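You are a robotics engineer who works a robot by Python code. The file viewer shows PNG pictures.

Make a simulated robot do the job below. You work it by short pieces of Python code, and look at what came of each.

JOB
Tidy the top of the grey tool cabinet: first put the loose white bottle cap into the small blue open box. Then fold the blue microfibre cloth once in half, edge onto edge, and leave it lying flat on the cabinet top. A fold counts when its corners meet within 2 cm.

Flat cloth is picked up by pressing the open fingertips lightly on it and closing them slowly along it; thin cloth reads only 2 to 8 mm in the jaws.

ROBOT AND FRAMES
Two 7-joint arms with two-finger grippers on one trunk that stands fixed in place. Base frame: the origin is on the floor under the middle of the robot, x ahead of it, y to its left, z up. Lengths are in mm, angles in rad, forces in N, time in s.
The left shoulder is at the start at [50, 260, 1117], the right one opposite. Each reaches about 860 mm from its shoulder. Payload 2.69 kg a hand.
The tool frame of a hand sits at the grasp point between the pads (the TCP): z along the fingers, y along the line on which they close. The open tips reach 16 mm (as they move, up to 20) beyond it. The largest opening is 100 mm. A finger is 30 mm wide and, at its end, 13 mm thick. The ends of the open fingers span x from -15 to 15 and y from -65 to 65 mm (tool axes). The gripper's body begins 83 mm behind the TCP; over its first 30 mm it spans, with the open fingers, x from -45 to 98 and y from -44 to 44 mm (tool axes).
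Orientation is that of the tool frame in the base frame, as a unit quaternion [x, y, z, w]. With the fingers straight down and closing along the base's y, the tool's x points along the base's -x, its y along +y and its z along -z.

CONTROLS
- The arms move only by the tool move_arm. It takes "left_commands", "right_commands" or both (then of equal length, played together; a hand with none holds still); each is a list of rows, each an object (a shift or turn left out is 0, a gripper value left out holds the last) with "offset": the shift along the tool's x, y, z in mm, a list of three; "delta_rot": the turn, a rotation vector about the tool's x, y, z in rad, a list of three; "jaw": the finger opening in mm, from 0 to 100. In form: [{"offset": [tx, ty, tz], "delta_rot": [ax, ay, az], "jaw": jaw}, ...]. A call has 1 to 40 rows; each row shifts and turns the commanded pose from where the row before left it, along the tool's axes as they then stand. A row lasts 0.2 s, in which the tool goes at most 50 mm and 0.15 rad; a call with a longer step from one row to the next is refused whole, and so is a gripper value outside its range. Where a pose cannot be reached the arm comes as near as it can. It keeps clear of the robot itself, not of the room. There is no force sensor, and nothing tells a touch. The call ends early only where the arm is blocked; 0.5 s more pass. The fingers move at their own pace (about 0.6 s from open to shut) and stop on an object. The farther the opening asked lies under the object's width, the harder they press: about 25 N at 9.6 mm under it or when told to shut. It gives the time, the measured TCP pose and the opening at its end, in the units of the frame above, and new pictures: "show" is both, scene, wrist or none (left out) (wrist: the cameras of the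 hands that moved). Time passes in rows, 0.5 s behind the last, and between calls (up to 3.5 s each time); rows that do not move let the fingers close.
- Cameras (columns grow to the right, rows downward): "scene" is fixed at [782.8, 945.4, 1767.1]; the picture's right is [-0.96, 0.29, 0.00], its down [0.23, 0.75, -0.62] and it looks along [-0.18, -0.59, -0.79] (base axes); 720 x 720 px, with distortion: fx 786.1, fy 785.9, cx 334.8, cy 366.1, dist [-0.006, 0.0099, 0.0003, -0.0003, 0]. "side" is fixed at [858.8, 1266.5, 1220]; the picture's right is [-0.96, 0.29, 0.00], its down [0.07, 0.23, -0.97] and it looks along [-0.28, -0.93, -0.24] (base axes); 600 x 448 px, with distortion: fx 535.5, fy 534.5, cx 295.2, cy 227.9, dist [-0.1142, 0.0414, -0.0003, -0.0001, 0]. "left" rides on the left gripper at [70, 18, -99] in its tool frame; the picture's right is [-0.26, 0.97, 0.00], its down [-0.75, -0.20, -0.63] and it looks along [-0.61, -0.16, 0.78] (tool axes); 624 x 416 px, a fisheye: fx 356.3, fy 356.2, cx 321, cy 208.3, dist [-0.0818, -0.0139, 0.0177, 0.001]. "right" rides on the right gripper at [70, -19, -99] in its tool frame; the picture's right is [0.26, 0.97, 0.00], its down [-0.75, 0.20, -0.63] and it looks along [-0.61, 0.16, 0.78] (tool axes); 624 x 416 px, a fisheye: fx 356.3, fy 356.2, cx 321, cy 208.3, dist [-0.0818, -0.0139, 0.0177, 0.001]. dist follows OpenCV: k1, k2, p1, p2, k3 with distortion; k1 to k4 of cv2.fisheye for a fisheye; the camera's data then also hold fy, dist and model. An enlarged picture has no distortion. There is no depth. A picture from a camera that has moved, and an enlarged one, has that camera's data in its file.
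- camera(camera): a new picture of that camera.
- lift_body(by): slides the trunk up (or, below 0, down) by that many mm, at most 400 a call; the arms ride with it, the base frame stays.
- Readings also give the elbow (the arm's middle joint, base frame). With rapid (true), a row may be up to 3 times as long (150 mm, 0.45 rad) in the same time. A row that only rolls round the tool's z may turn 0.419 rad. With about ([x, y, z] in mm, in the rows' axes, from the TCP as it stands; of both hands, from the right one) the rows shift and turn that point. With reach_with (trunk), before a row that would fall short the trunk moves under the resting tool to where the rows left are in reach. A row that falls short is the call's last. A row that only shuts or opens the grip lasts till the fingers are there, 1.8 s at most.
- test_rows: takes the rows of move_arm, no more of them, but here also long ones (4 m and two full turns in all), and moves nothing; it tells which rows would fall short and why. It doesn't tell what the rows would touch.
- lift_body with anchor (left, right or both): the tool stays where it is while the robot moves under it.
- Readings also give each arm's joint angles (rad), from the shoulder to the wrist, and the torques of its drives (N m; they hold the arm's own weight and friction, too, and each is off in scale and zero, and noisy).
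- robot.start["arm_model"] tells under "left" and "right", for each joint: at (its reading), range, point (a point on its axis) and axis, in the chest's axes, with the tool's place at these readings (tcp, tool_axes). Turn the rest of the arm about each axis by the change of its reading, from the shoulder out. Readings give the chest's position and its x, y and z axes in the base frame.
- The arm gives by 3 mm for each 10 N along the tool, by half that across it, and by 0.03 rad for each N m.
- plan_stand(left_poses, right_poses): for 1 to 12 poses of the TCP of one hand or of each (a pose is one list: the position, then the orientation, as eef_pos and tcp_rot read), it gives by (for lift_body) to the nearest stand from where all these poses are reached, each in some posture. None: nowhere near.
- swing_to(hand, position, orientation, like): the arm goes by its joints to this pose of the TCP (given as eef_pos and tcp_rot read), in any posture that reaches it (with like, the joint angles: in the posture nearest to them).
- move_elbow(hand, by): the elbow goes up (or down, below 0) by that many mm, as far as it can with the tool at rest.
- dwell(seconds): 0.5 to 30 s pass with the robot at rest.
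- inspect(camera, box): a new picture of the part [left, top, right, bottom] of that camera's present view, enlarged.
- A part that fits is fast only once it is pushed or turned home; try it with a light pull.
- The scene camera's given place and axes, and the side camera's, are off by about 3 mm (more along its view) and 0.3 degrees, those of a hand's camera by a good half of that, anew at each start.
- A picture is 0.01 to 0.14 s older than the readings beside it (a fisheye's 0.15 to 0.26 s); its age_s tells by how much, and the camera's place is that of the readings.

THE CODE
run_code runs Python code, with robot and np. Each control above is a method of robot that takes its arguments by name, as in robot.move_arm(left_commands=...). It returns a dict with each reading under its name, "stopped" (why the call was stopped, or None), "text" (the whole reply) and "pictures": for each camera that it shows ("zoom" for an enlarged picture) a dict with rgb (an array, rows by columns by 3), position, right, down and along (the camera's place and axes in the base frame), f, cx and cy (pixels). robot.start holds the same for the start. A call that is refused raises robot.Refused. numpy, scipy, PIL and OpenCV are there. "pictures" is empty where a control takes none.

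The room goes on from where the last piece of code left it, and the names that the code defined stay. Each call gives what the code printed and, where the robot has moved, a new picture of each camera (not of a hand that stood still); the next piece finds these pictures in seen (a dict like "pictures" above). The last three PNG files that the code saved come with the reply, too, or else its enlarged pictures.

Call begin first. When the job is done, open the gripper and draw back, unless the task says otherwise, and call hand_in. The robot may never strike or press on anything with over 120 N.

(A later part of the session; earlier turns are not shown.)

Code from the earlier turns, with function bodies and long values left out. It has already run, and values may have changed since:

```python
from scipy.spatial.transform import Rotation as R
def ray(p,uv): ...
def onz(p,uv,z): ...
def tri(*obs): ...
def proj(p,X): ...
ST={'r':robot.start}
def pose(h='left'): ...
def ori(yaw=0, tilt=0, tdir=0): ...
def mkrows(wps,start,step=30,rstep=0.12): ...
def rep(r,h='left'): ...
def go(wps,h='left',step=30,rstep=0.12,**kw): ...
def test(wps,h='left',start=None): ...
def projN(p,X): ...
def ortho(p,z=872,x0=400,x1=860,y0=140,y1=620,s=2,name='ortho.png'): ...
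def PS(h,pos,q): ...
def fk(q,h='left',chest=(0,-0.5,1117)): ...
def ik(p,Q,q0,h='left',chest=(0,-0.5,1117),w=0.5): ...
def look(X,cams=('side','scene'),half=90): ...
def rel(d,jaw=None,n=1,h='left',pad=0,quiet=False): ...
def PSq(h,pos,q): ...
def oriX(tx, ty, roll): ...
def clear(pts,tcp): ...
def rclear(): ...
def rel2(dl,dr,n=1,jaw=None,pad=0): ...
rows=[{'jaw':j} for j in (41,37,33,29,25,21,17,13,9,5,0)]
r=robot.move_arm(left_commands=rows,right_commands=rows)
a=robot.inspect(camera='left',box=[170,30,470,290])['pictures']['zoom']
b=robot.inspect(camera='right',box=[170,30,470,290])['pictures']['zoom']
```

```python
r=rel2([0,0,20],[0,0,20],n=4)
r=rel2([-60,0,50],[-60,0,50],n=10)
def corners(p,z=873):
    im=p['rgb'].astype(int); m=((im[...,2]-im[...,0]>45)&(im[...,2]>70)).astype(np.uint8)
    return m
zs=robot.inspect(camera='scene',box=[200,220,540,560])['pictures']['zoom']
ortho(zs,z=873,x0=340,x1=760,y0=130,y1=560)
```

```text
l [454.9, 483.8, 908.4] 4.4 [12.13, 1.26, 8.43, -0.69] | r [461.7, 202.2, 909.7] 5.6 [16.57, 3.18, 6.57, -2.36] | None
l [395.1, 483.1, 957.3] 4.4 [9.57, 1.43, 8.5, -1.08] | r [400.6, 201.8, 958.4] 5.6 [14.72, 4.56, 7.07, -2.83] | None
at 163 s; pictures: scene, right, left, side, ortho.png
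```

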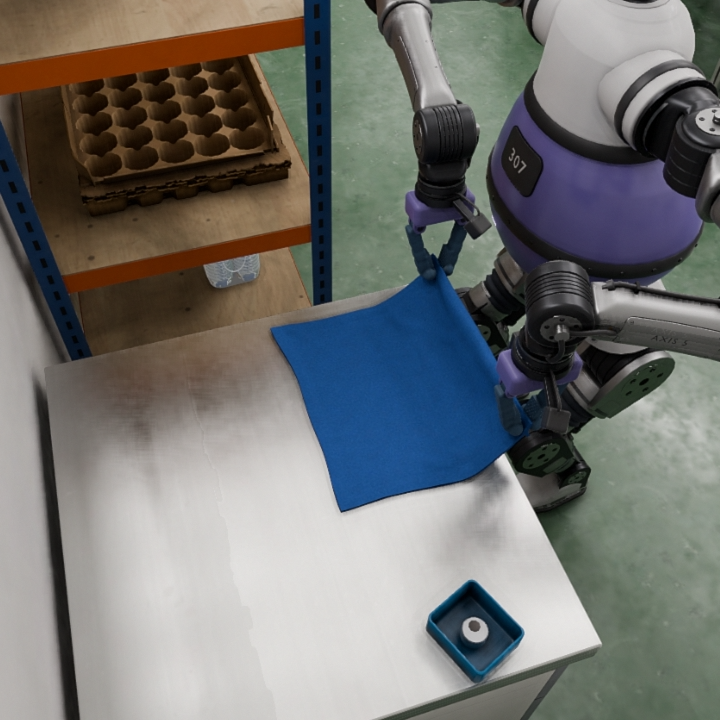

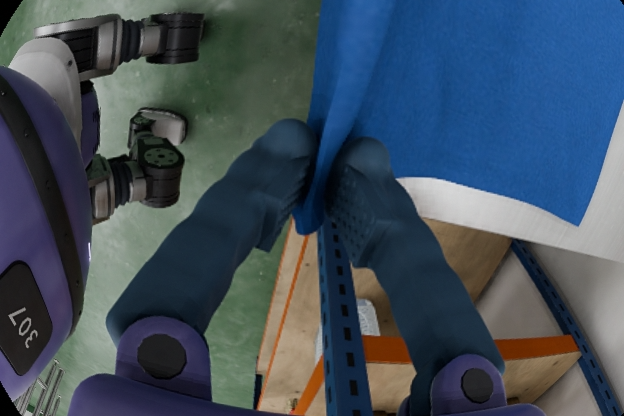

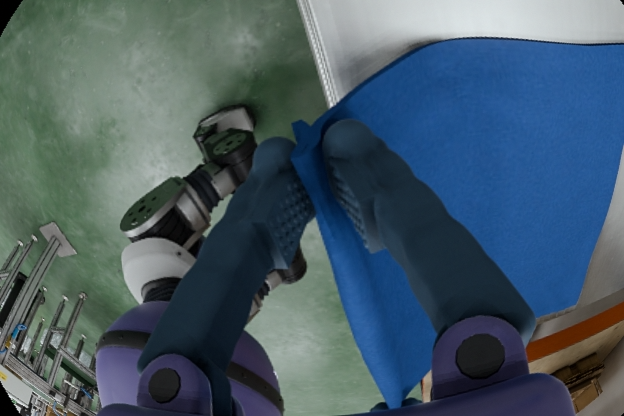

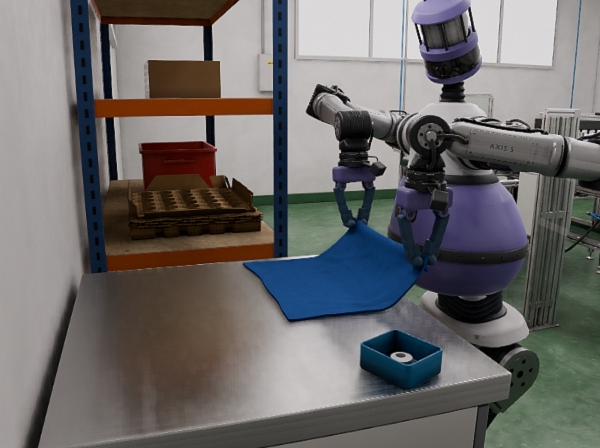

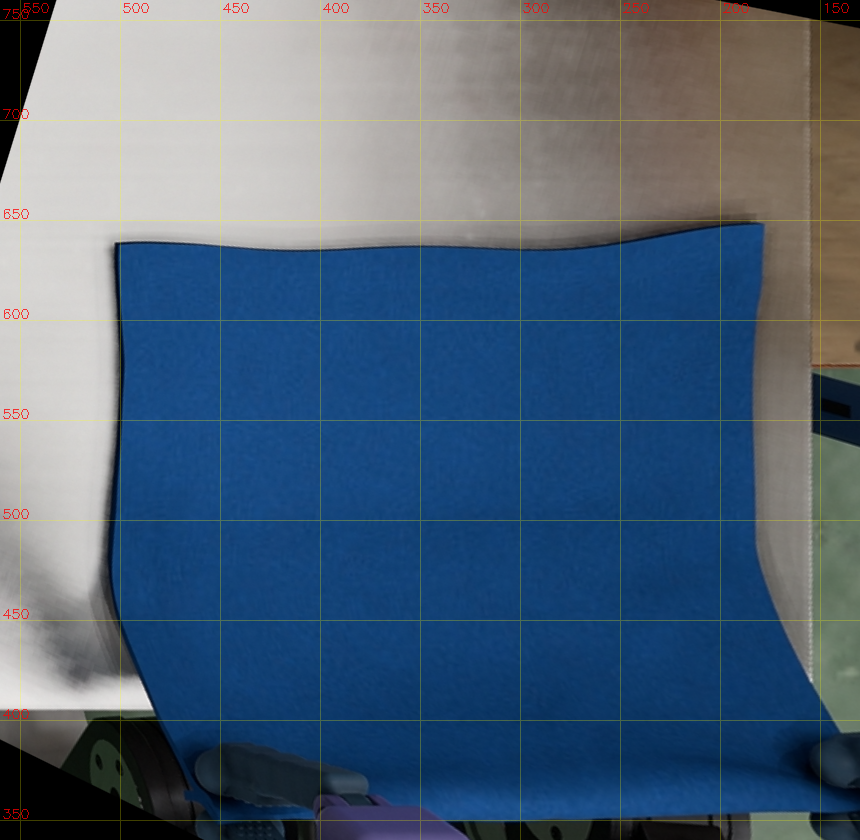

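```python
r=rel2([-26,0,28],[-26,0,28],n=8)
def top(box=[220,220,540,540],**k):
    zs=robot.inspect(camera='scene',box=box)['pictures']['zoom']
    ortho(zs,z=k.get('z',873),x0=360,x1=680,y0=130,y1=560); return zs
zs=top()
```

```text
l [368.3, 483.8, 987.2] 4.4 [8.35, 0.2, 7.94, -1.17] | r [374.9, 202.6, 988.7] 5.6 [13.96, 5.35, 7.33, -2.75] | None
at 165 s; pictures: scene, right, left, side, ortho.png
```

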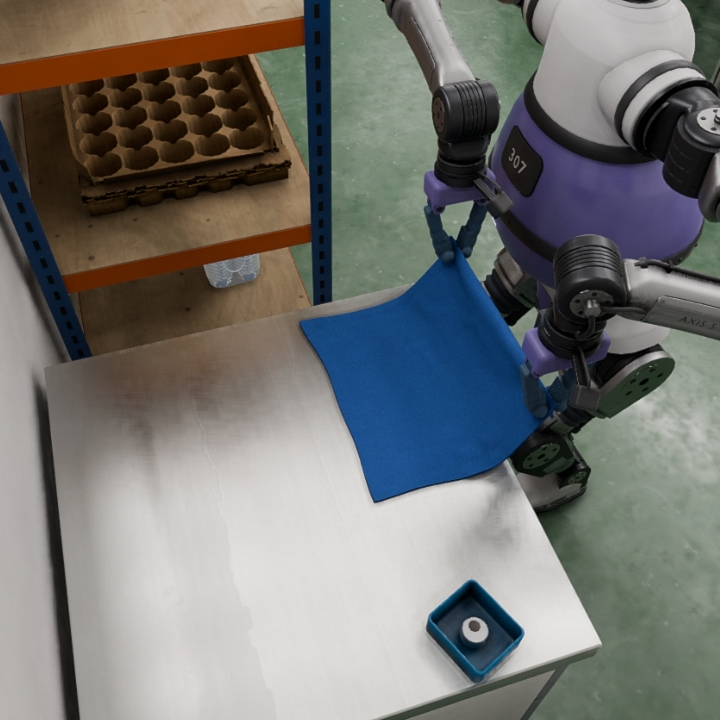

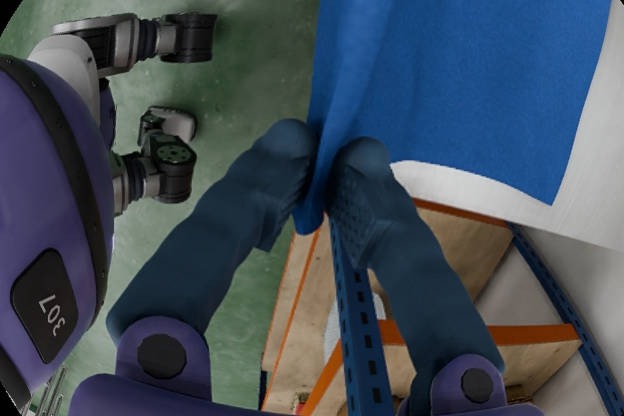

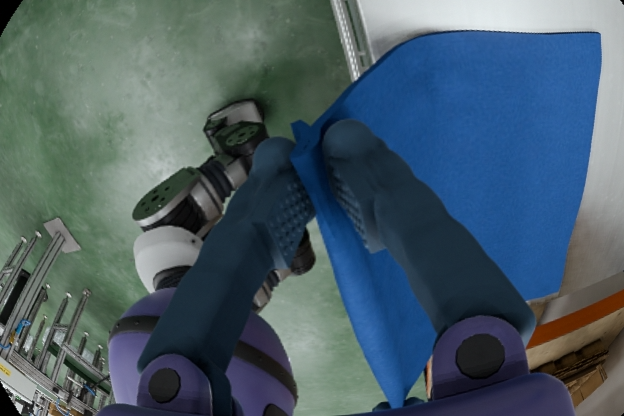

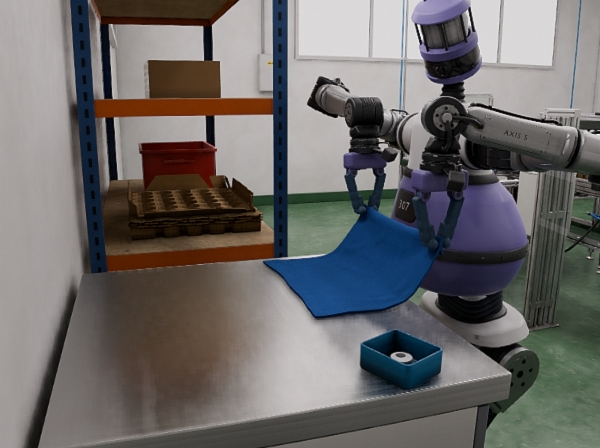

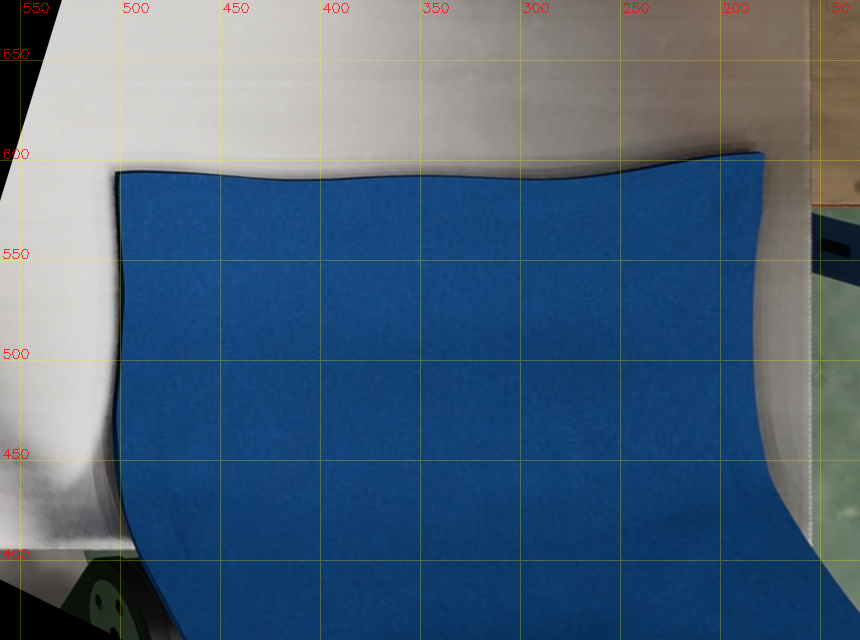

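```python
def rows2(wl,wr,ns):
    out={}
    for h,w in (('left',wl),('right',wr)):
        p,q=pose(h); rows=[]
        for (p1,q1),n in zip(w,ns):
            p1=np.array(p1,float); rv=(q.inv()*q1).as_rotvec()
            for i in range(n):
                qi=q*R.from_rotvec(rv*i/n)
                rows.append({'offset':[float(x) for x in qi.inv().apply((p1-p)/n)],'delta_rot':[float(x) for x in rv/n]})
            p,q=p1,q1
        out[h+'_commands']=rows
    return out
WL=[([410,485,995],oriX(0,0,-90)),([450,486,995],oriX(0,0,-90)),([490,487,978],oriX(-5,0,-90)),([520,488,948],oriX(-10,0,-90)),([540,488,918],oriX(-10,0,-90)),([546,488,903],oriX(-10,0,-90))]
WR=[([417,203,995],oriX(0,9,-90)),([456,204,995],oriX(6,11,-90)),([495,204,978],oriX(13,12,-90)),([524,205,948],oriX(19,12,-90)),([544,205,918],oriX(22,12,-90)),([551,205,903],oriX(23,12,-90))]
print(robot.test_rows(**rows2(WL,WR,[5,5,5,5,4,3]))['text'])
r=robot.move_arm(**rows2(WL[:2],WR[:2],[6,6]));rep(r);rep(r,'right');rclear()
o=look([500,340,920],('side',),half=200)
```

```text
every row is in reach
left t 168.3 pos [450.7, 485.8, 993.0] z-axis [0.004, 0.001, -1.0] y-axis [1.0, 0.003, 0.004] w 4.4 stopped None
   q [1.489, 1.312, -1.241, 1.672, 1.573, -1.819, -1.213] tq [11.47, 1.11, 8.38, -0.3, -0.1, -0.14, -0.02] elb [152.5, 575.0, 1120.1] chest [-0.9, -0.2, 1122.1]
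right t 168.3 pos [457.0, 202.9, 993.4] z-axis [0.104, 0.188, -0.977] y-axis [0.994, 0.001, 0.107] w 5.6 stopped None
   q [1.888, -0.305, -1.747, 1.08, -1.234, 1.274, -0.229] tq [16.32, 4.84, 6.53, -2.73, -0.12, -0.44, -0.12] elb [343.4, -144.1, 1215.4] chest [-0.9, -0.2, 1122.1]
right axis-to-post 93 elbow [ 343.7 -142.3 1215.1] wrist [ 434.6  164.5 1194.6]
at 169 s; pictures: scene, right, left, side, 251_zoom.png
```

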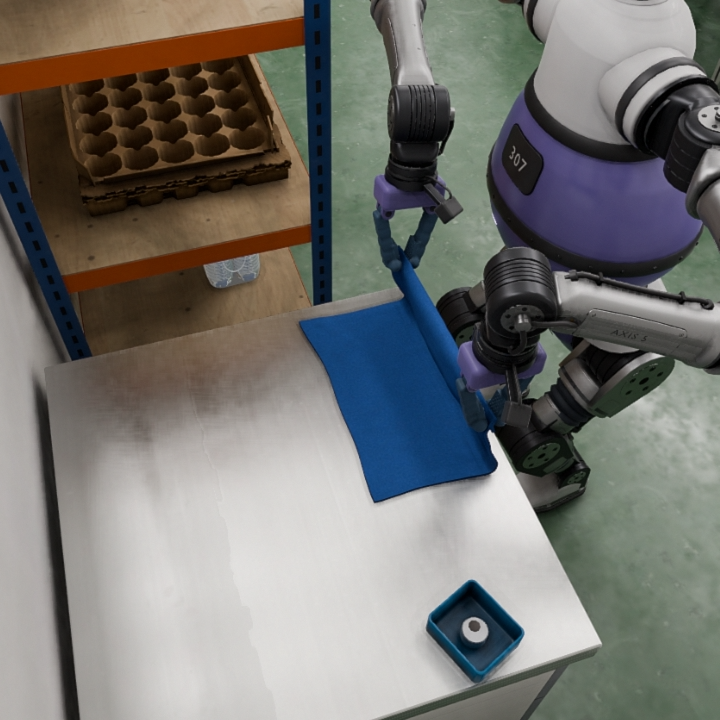

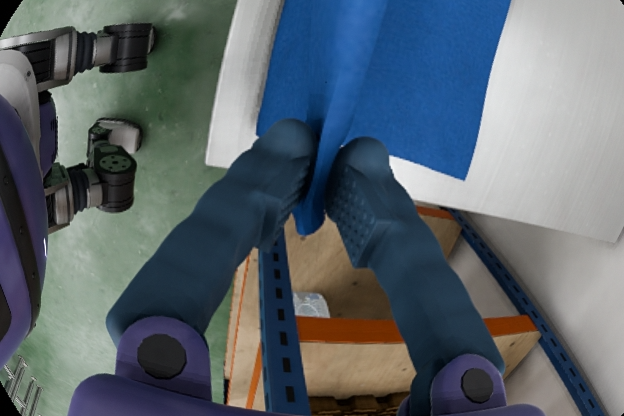

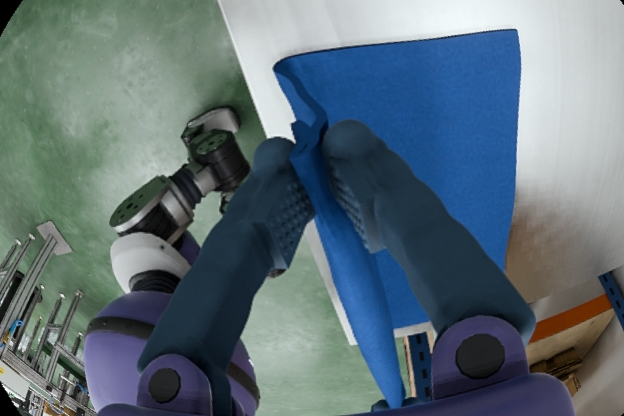

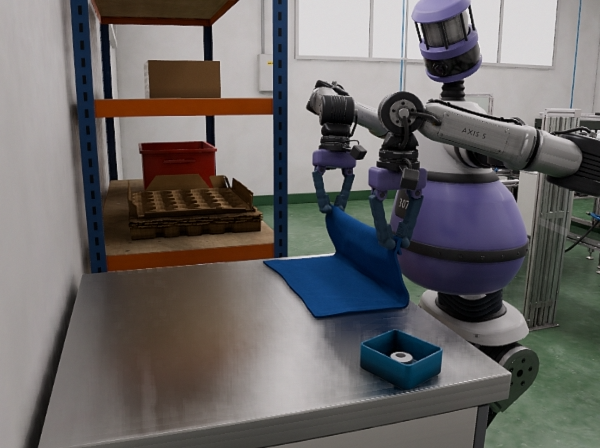

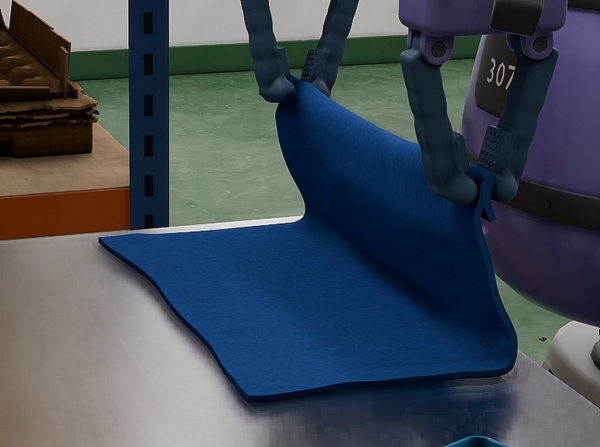

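```python
r=robot.move_arm(**rows2(WL[2:4],WR[2:4],[6,6]));rep(r);rep(r,'right');rclear()
o=look([520,470,900],('side',),half=120)
zs=top()
```

```text
left t 171.4 pos [520.5, 488.4, 947.5] z-axis [-0.173, 0.002, -0.985] y-axis [0.985, -0.007, -0.173] w 4.4 stopped None
   q [1.463, 1.012, -1.302, 1.225, 1.489, -1.89, -1.372] tq [16.32, 1.34, 7.71, 0.37, -0.14, -0.37, 0.05] elb [240.8, 528.0, 1104.3] chest [-0.9, -0.3, 1122.1]
right t 171.4 pos [523.9, 205.4, 947.9] z-axis [0.311, 0.213, -0.926] y-axis [0.948, 0.006, 0.319] w 5.2 stopped None
   q [1.82, -0.333, -1.88, 1.012, -1.424, 1.084, -0.253] tq [16.01, 3.23, 6.37, -3.22, -0.28, -0.46, -0.16] elb [349.7, -132.1, 1191.3] chest [-0.9, -0.3, 1122.1]
right axis-to-post 84 elbow [ 346.8 -134.4 1191.5] wrist [ 458.6  161.3 1138.1]
at 172 s; pictures: scene, right, left, side, ortho.png
```

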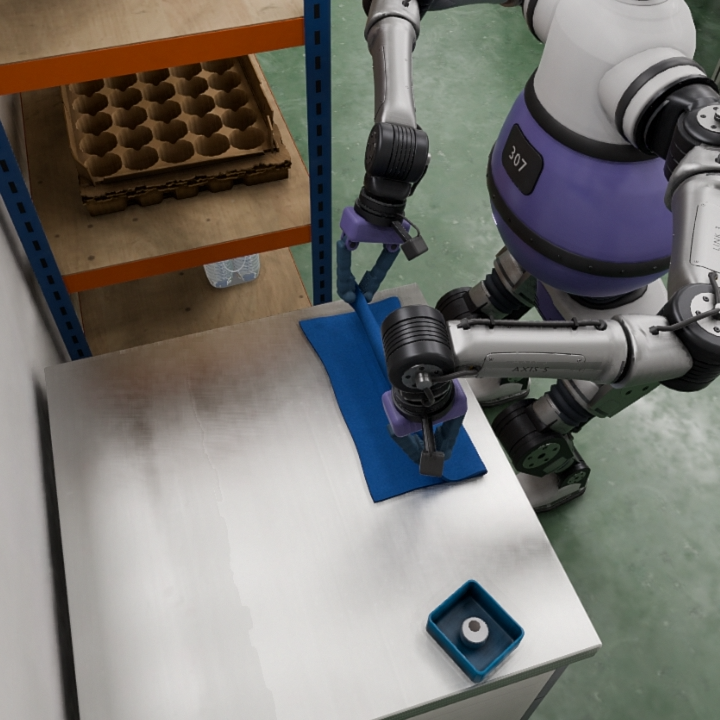

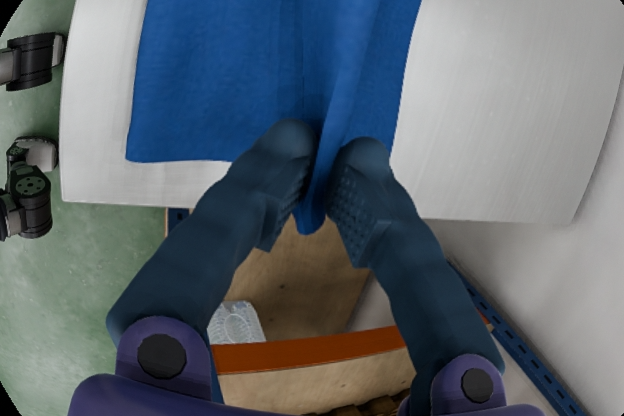

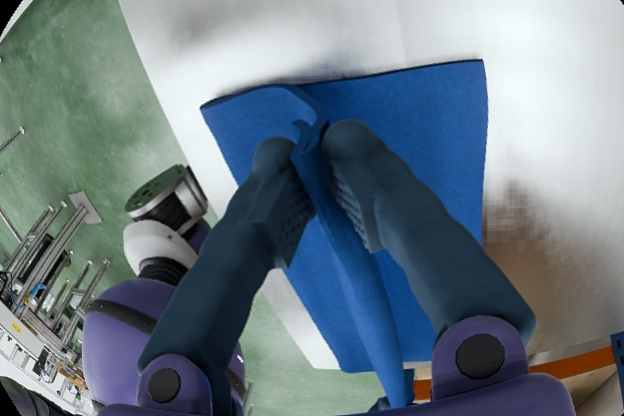

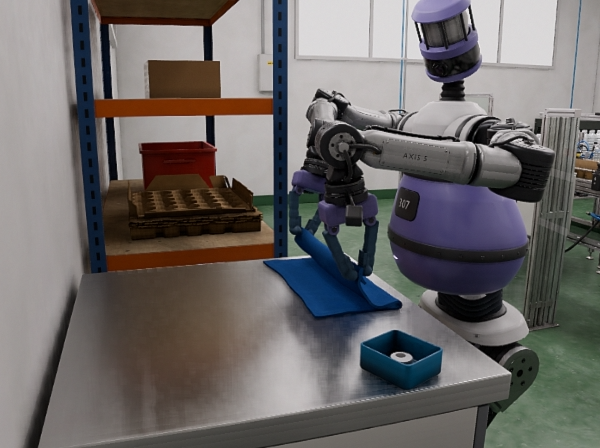

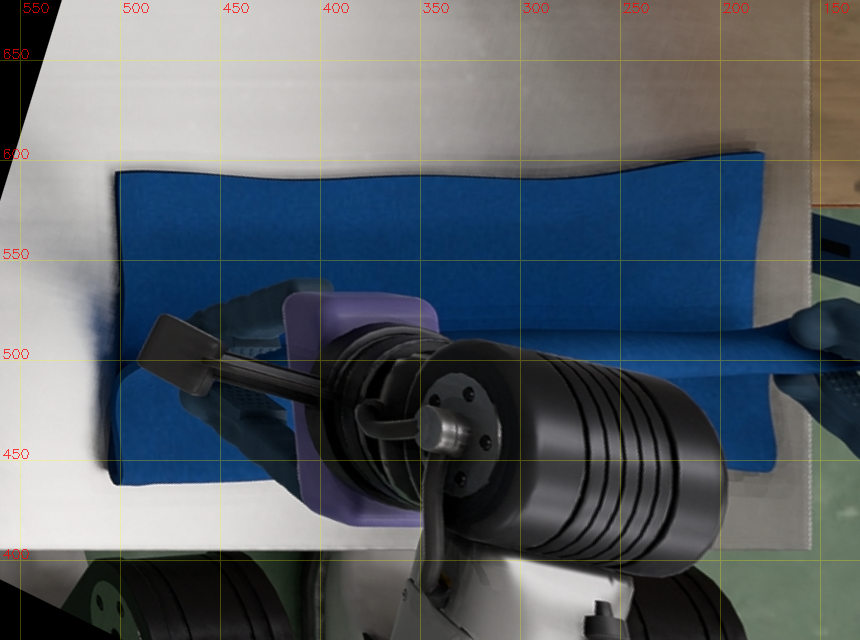

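```python
o=look([515,490,895],('side',),half=100)
a=robot.inspect(camera='left',box=[180,30,500,243])['pictures']['zoom']
```

```text
at 172 s; pictures: 257_zoom.png, 258_zoom.png
```

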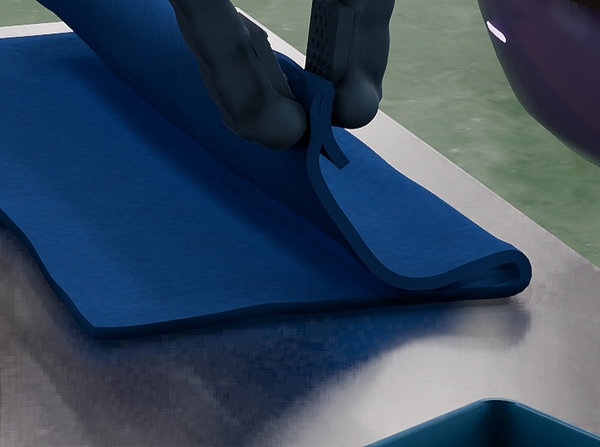

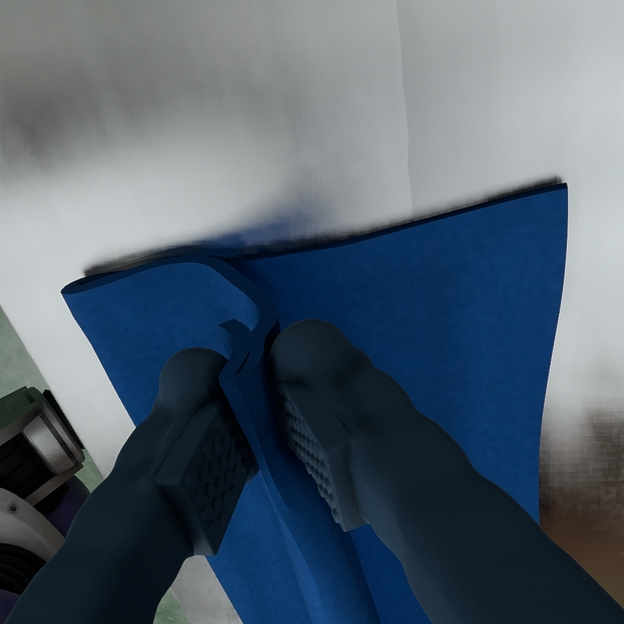

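```python
def ony(p,uv,y):
    o_,d=ray(p,uv); return o_+d*(y-o_[1])/d[1]
S=o['side']
print('C',onz(S,(94,332),871))
yC=onz(S,(94,332),871)[1]
bot=[(94,333),(200,323),(270,309),(350,302),(430,298),(490,294),(515,289),(525,278),(526,267)]
topl=[(526,267),(520,258),(505,257),(480,264),(450,278),(420,285),(395,280),(372,262),(345,225),(322,190),(312,165),(316,140),(314,112),(320,92),(326,90),(328,110),(326,140),(344,166)]
for y in (yC,503):
    B_=np.array([ony(S,u,y) for u in bot]);T_=np.array([ony(S,u,y) for u in topl])
    print(y,'bottom',np.linalg.norm(np.diff(B_,axis=0),axis=1).sum(),'top',np.cumsum(np.linalg.norm(np.diff(T_,axis=0),axis=1)))
    print(B_[[0,4,-1]].round(1).tolist()); print(T_[:,[0,2]].round(0).tolist())
```

```text
C [592.2 501.4 871. ]
501.37511848319195 bottom 160.9193189519121 top [  4.3  10.1  19.5  31.1  42.3  52.   63.4  81.   96.9 106.7 115.3 125.1
 132.1 134.2 141.2 151.6 163.4]
[[592.2, 501.4, 870.7], [472.4, 501.4, 868.3], [436.8, 501.4, 875.3]]
[[437.0, 875.0], [439.0, 879.0], [445.0, 880.0], [454.0, 878.0], [465.0, 875.0], [476.0, 873.0], [486.0, 876.0], [494.0, 884.0], [505.0, 898.0], [513.0, 911.0], [517.0, 920.0], [516.0, 929.0], [517.0, 939.0], [515.0, 945.0], [513.0, 946.0], [512.0, 939.0], [512.0, 929.0], [506.0, 919.0]]
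503 bottom 160.5775775795183 top [  4.3  10.1  19.5  31.1  42.2  51.9  63.3  80.9  96.6 106.5 115.1 124.9
 131.8 133.9 140.9 151.2 163. ]
[[592.8, 503.0, 871.4], [473.2, 503.0, 869.1], [437.7, 503.0, 876.1]]
[[438.0, 876.0], [440.0, 880.0], [446.0, 881.0], [455.0, 879.0], [466.0, 875.0], [477.0, 874.0], [486.0, 877.0], [495.0, 885.0], [505.0, 899.0], [514.0, 912.0], [518.0, 921.0], [517.0, 930.0], [518.0, 939.0], [516.0, 946.0], [514.0, 946.0], [513.0, 939.0], [513.0, 929.0], [506.0, 920.0]]
at 172 s; pictures: none, as the robot has not moved
```

```python
WL2=[([537,488,930],oriX(-15,0,-90)),([549,488,911],oriX(-20,0,-90))]
WR2=[([537,205,930],oriX(20,12,-90)),([547,205,911],oriX(21,12,-90))]
rw=rows2(WL2,WR2,[5,5]);t=robot.test_rows(**rw)['text'];print(t)
if 'every row' in t:
    r=robot.move_arm(**rw);rep(r);rep(r,'right');rclear()
o=look([515,490,895],('side',),half=100)
o2=look([525,190,895],('side',),half=110)
zs=top()
```

```text
every row is in reach
left t 174.0 pos [548.7, 486.6, 913.3] z-axis [-0.341, -0.004, -0.94] y-axis [0.94, 0.001, -0.341] w 4.4 stopped None
   q [1.456, 0.777, -1.361, 0.815, 1.438, -1.955, -1.538] tq [18.58, 1.27, 5.99, 0.54, -0.16, -0.57, 0.02] elb [295.8, 476.3, 1097.0] chest [-1.0, -0.2, 1122.1]
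right t 174.0 pos [546.6, 204.0, 912.2] z-axis [0.355, 0.203, -0.912] y-axis [0.933, -0.008, 0.361] w 5.2 stopped None
   q [1.745, -0.37, -1.944, 0.925, -1.482, 1.023, -0.264] tq [17.37, 2.71, 5.98, -2.63, -0.31, -0.46, -0.09] elb [344.8, -124.8, 1164.6] chest [-1.0, -0.2, 1122.1]
right axis-to-post 81 elbow [ 346.7 -123.5 1167. ] wrist [ 472.8  163.4 1099. ]
at 174 s; pictures: scene, right, left, side, ortho.png
```

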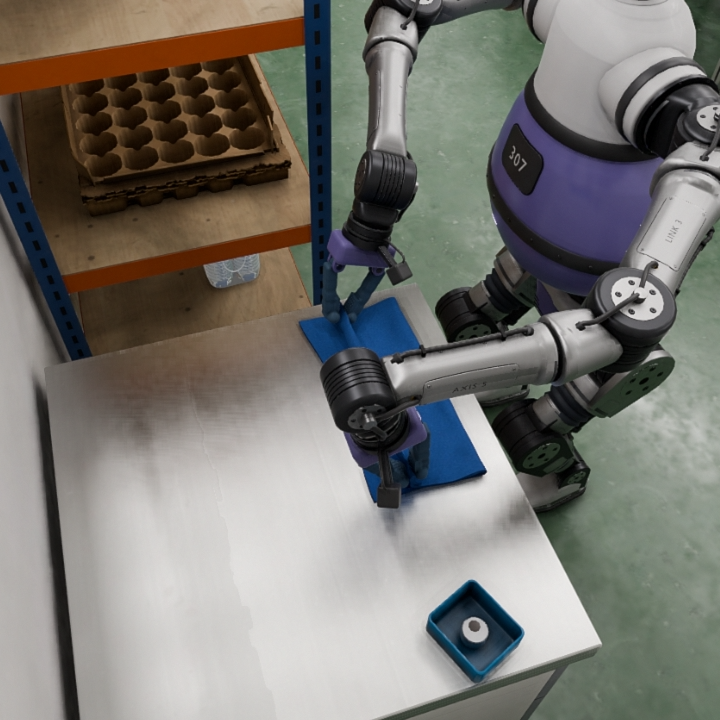

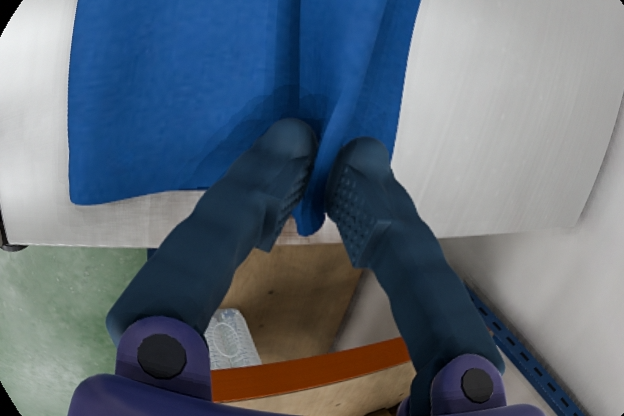

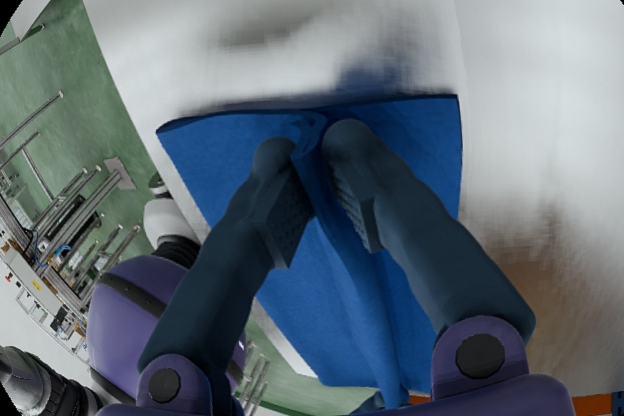

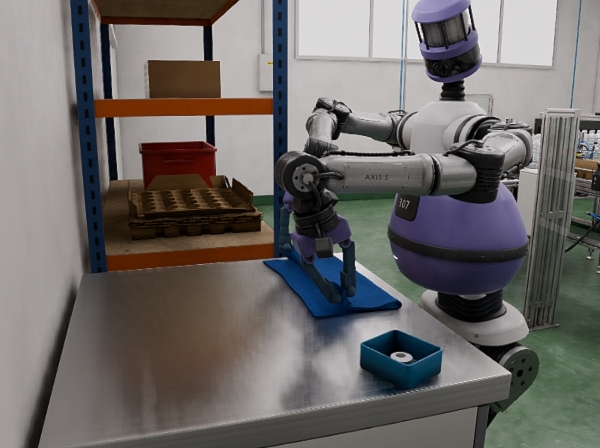

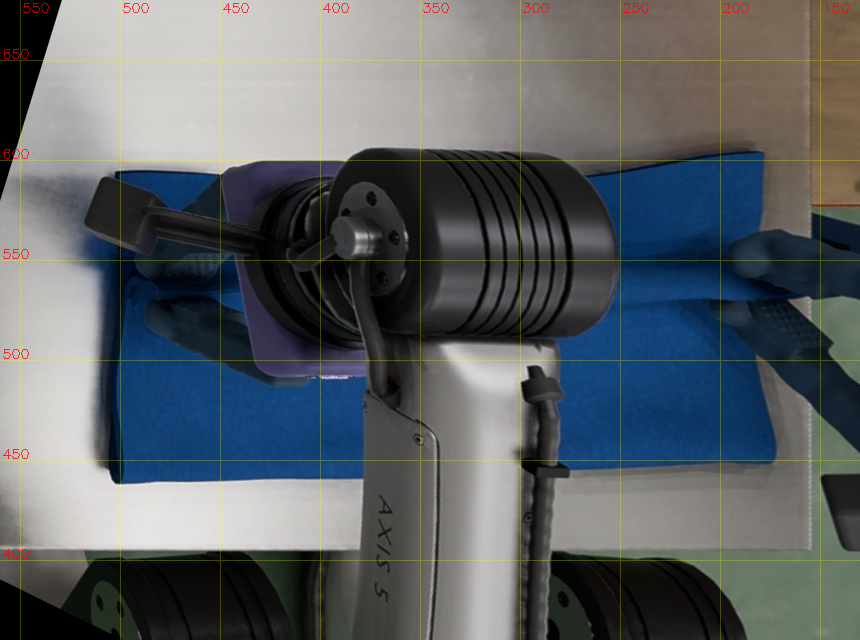

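```python
o=look([515,490,895],('side',),half=100)
o2=look([525,190,895],('scene',),half=110)
b=robot.inspect(camera='right',box=[50,60,450,327])['pictures']['zoom']
```

```text
at 174 s; pictures: 265_zoom.png, 266_zoom.png, 267_zoom.png
```

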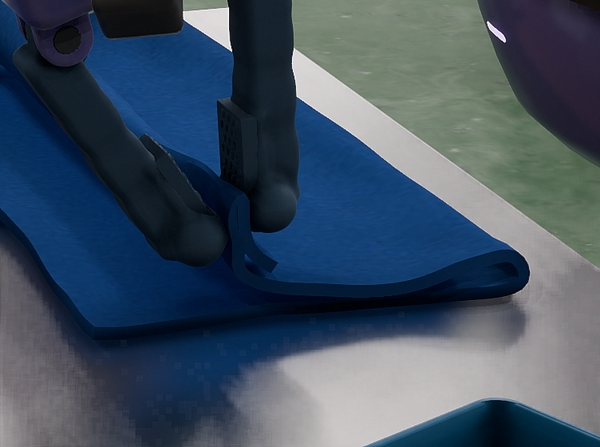

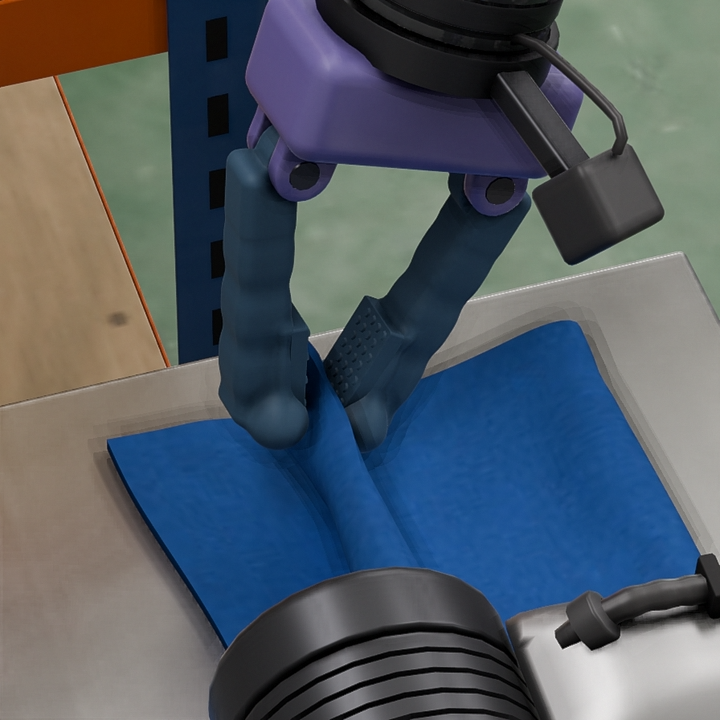

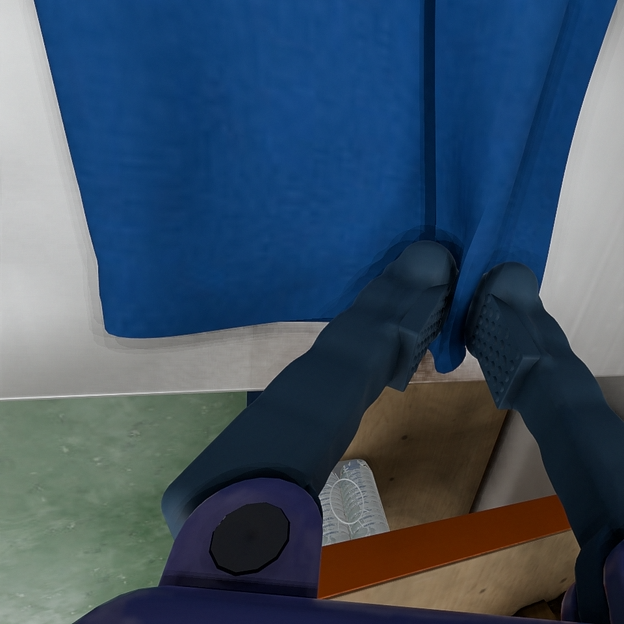

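```python
r=rel2([2,0,4],[3,0,6.5],n=2,jaw=80,pad=3)
o=look([515,490,895],('side',),half=100)
b=robot.inspect(camera='right',box=[50,30,500,330])['pictures']['zoom']
zs=top()
```

```text
l [549.5, 487.7, 916.4] 79.7 [19.23, 0.38, 5.75, 0.47] | r [549.4, 206.0, 918.5] 79.8 [17.03, 2.36, 6.01, -3.07] | None
at 175 s; pictures: scene, right, left, side, ortho.png
```

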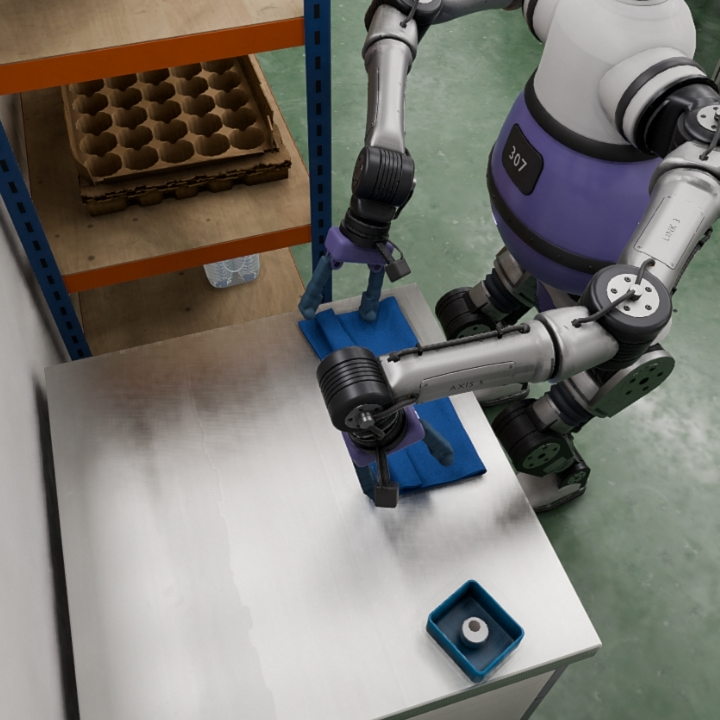

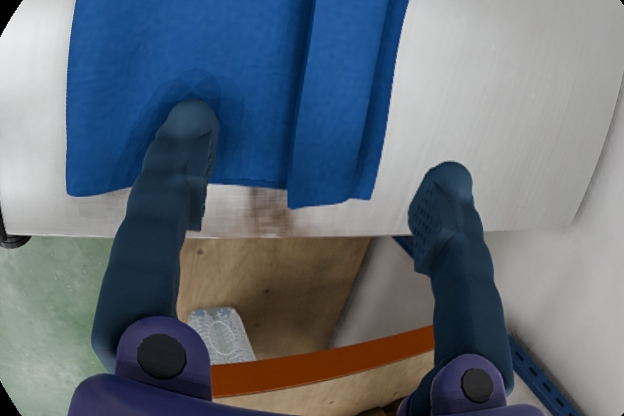

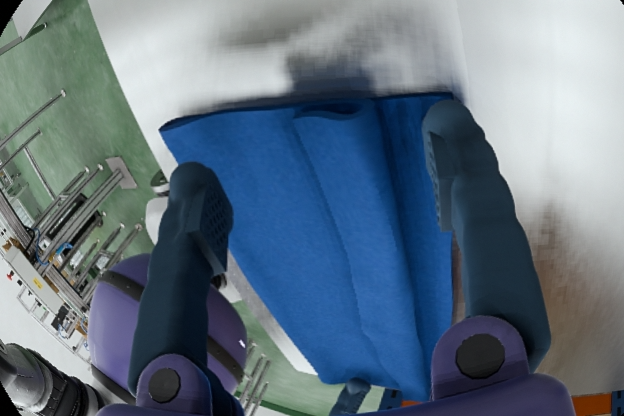

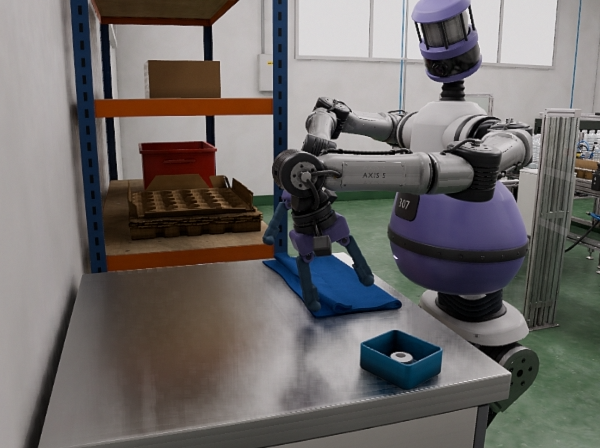

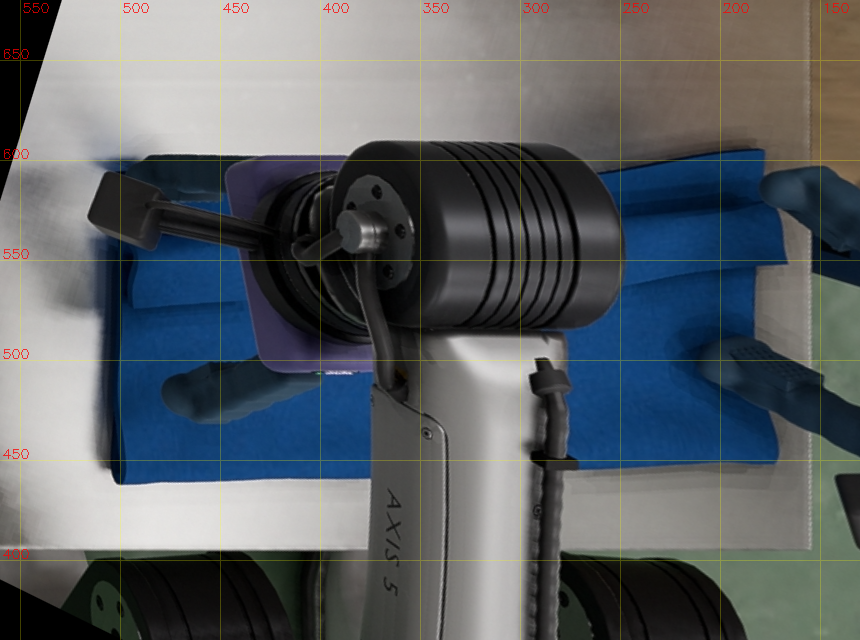

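```python
o=look([535,490,885],('side',),half=85)
a=robot.inspect(camera='left',box=[240,50,480,210])['pictures']['zoom']
b=robot.inspect(camera='right',box=[170,60,430,233])['pictures']['zoom']
```

```text
at 175 s; pictures: 273_zoom.png, 274_zoom.png, 275_zoom.png
```

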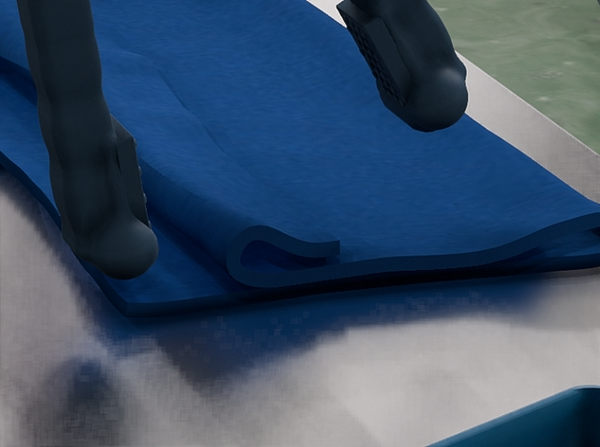

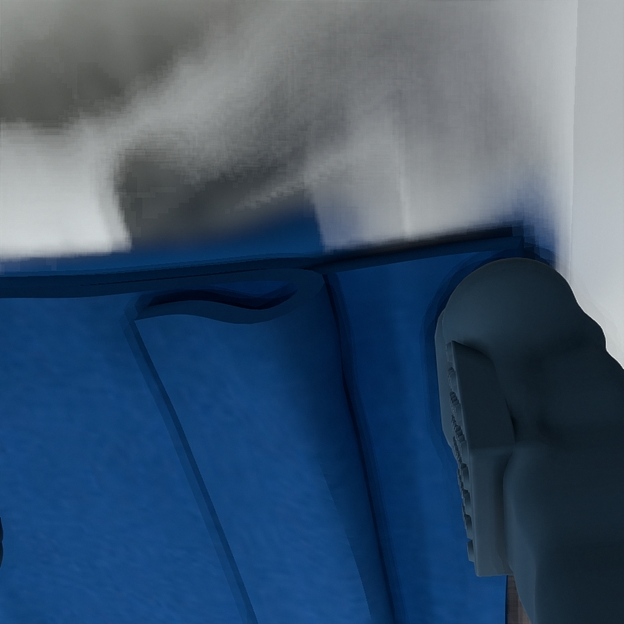

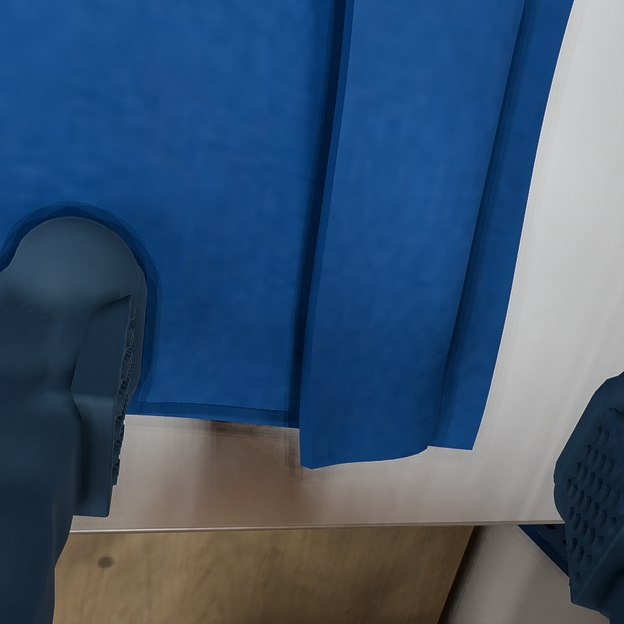

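```python
r=rel2([0,0,45],[-8,0,45],n=5)
r=go([([440,170,1020],oriX(8,12,-90)),([360,110,1080],oriX(0,10,-90))],'right');rclear()
QS=ori(0,0,0)
test([([495,400,965],oriX(0,0,-90)),([495,345,950],QS),([495,345,902],QS),([610,345,902],QS)])
r=go([([495,400,965],oriX(0,0,-90),80),([495,345,950],QS,80),([495,345,912],QS,80,10)],'left')
zs=top()
o=look([530,380,885],('side',),half=130)
```

```text
l [550.1, 488.2, 962.1] 79.7 [19.36, -0.95, 5.59, -0.09] | r [542.0, 206.8, 963.0] 79.8 [17.33, 3.61, 6.41, -3.15] | None
right t 178.8 pos [359.3, 109.1, 1081.6] z-axis [0.0, 0.172, -0.985] y-axis [1.0, -0.001, -0.0] w 79.8 stopped None
   q [2.061, 0.021, -1.574, 1.592, -1.079, 1.393, 0.0] tq [13.92, 3.86, 7.39, -3.36, 0.14, -0.27, -0.18] elb [341.3, -246.2, 1272.9] chest [-0.2, 0.2, 1118.5]
right axis-to-post 121 elbow [ 341.3 -246.7 1274. ] wrist [ 359.4   73.3 1282.4]
every row is in reach
left t 183.5 pos [494.9, 345.0, 910.7] z-axis [-0.002, -0.002, -1.0] y-axis [-0.0, 1.0, -0.002] w 79.7 stopped None
   q [1.471, 1.031, -1.468, 1.723, 1.525, -1.595, 0.686] tq [14.99, 0.66, 8.48, -0.2, -0.1, -0.19, 0.0] elb [233.6, 533.7, 1105.8] chest [-0.1, -0.2, 1124.2]
at 184 s; pictures: scene, right, left, side, ortho.png
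```

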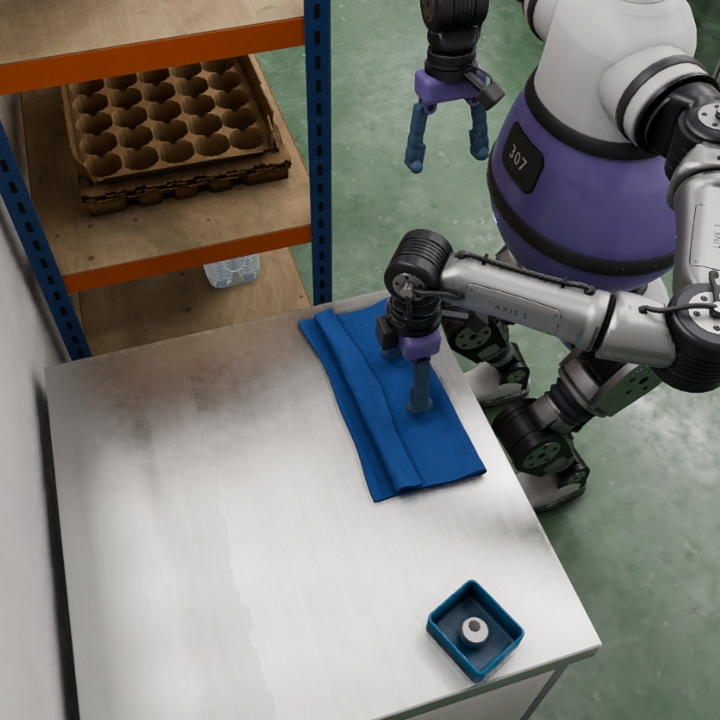

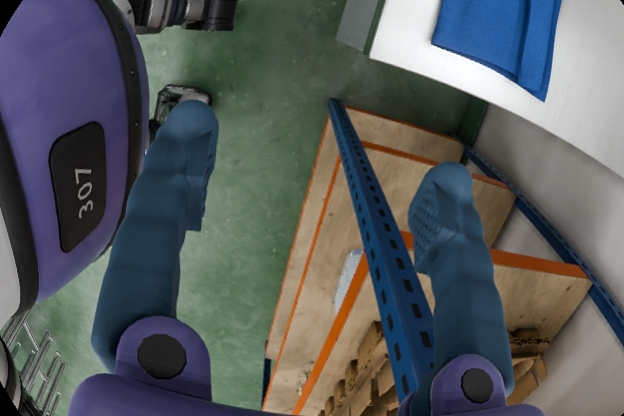

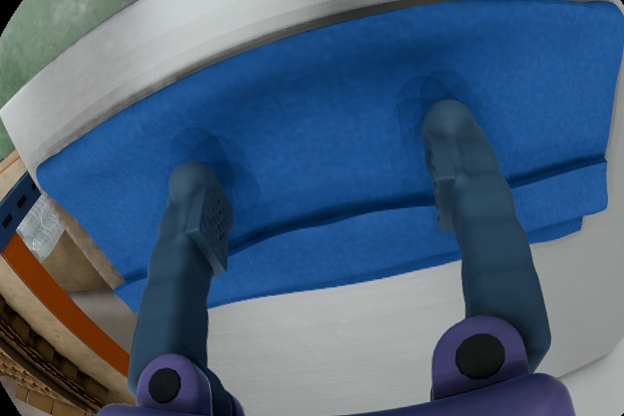

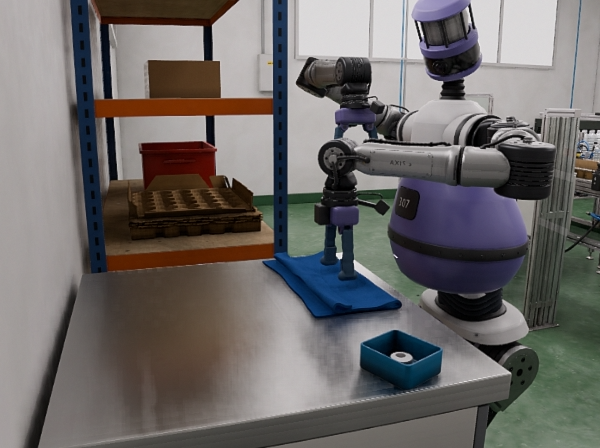

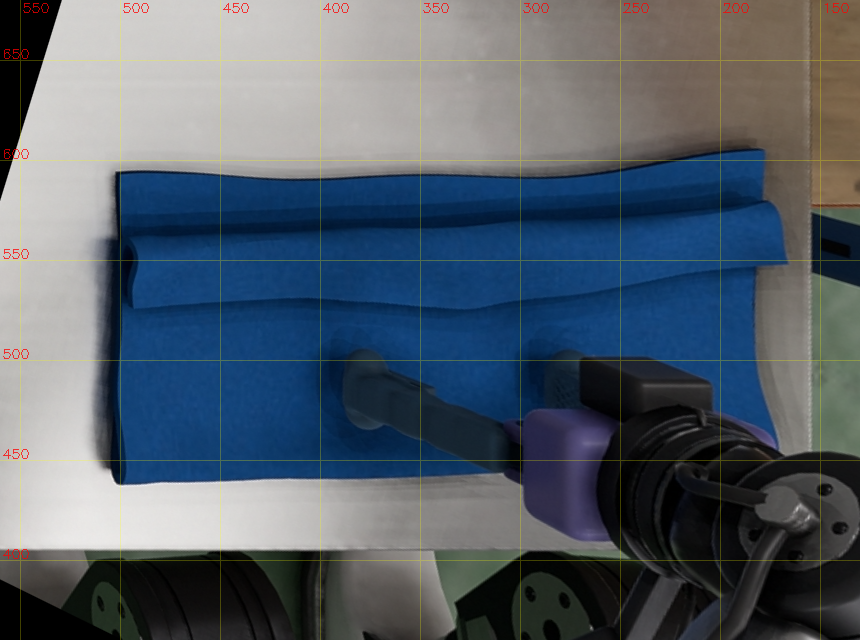

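```python
r=rel([0,0,-8.5],n=3)
r=rel([25,0,0],n=5)
r=rel([25,0,0],n=6)
o=look([545,420,885],('side',),half=110)
zs=top()
```

```text
[494.6, 344.5, 901.5] 79.7 [14.55, 0.11, 8.44, -0.44, -0.11, -0.15, -0.02] [0.0, -0.002, -1.0] None
[519.7, 345.5, 902.3] 79.7 [15.88, 0.52, 8.52, 0.1, -0.14, -0.14, 0.06] [-0.002, -0.002, -1.0] None
[544.6, 344.8, 900.7] 79.7 [17.2, 0.64, 8.46, 0.11, -0.12, -0.16, 0.03] [-0.002, -0.002, -1.0] None
at 188 s; pictures: scene, left, side, ortho.png
```

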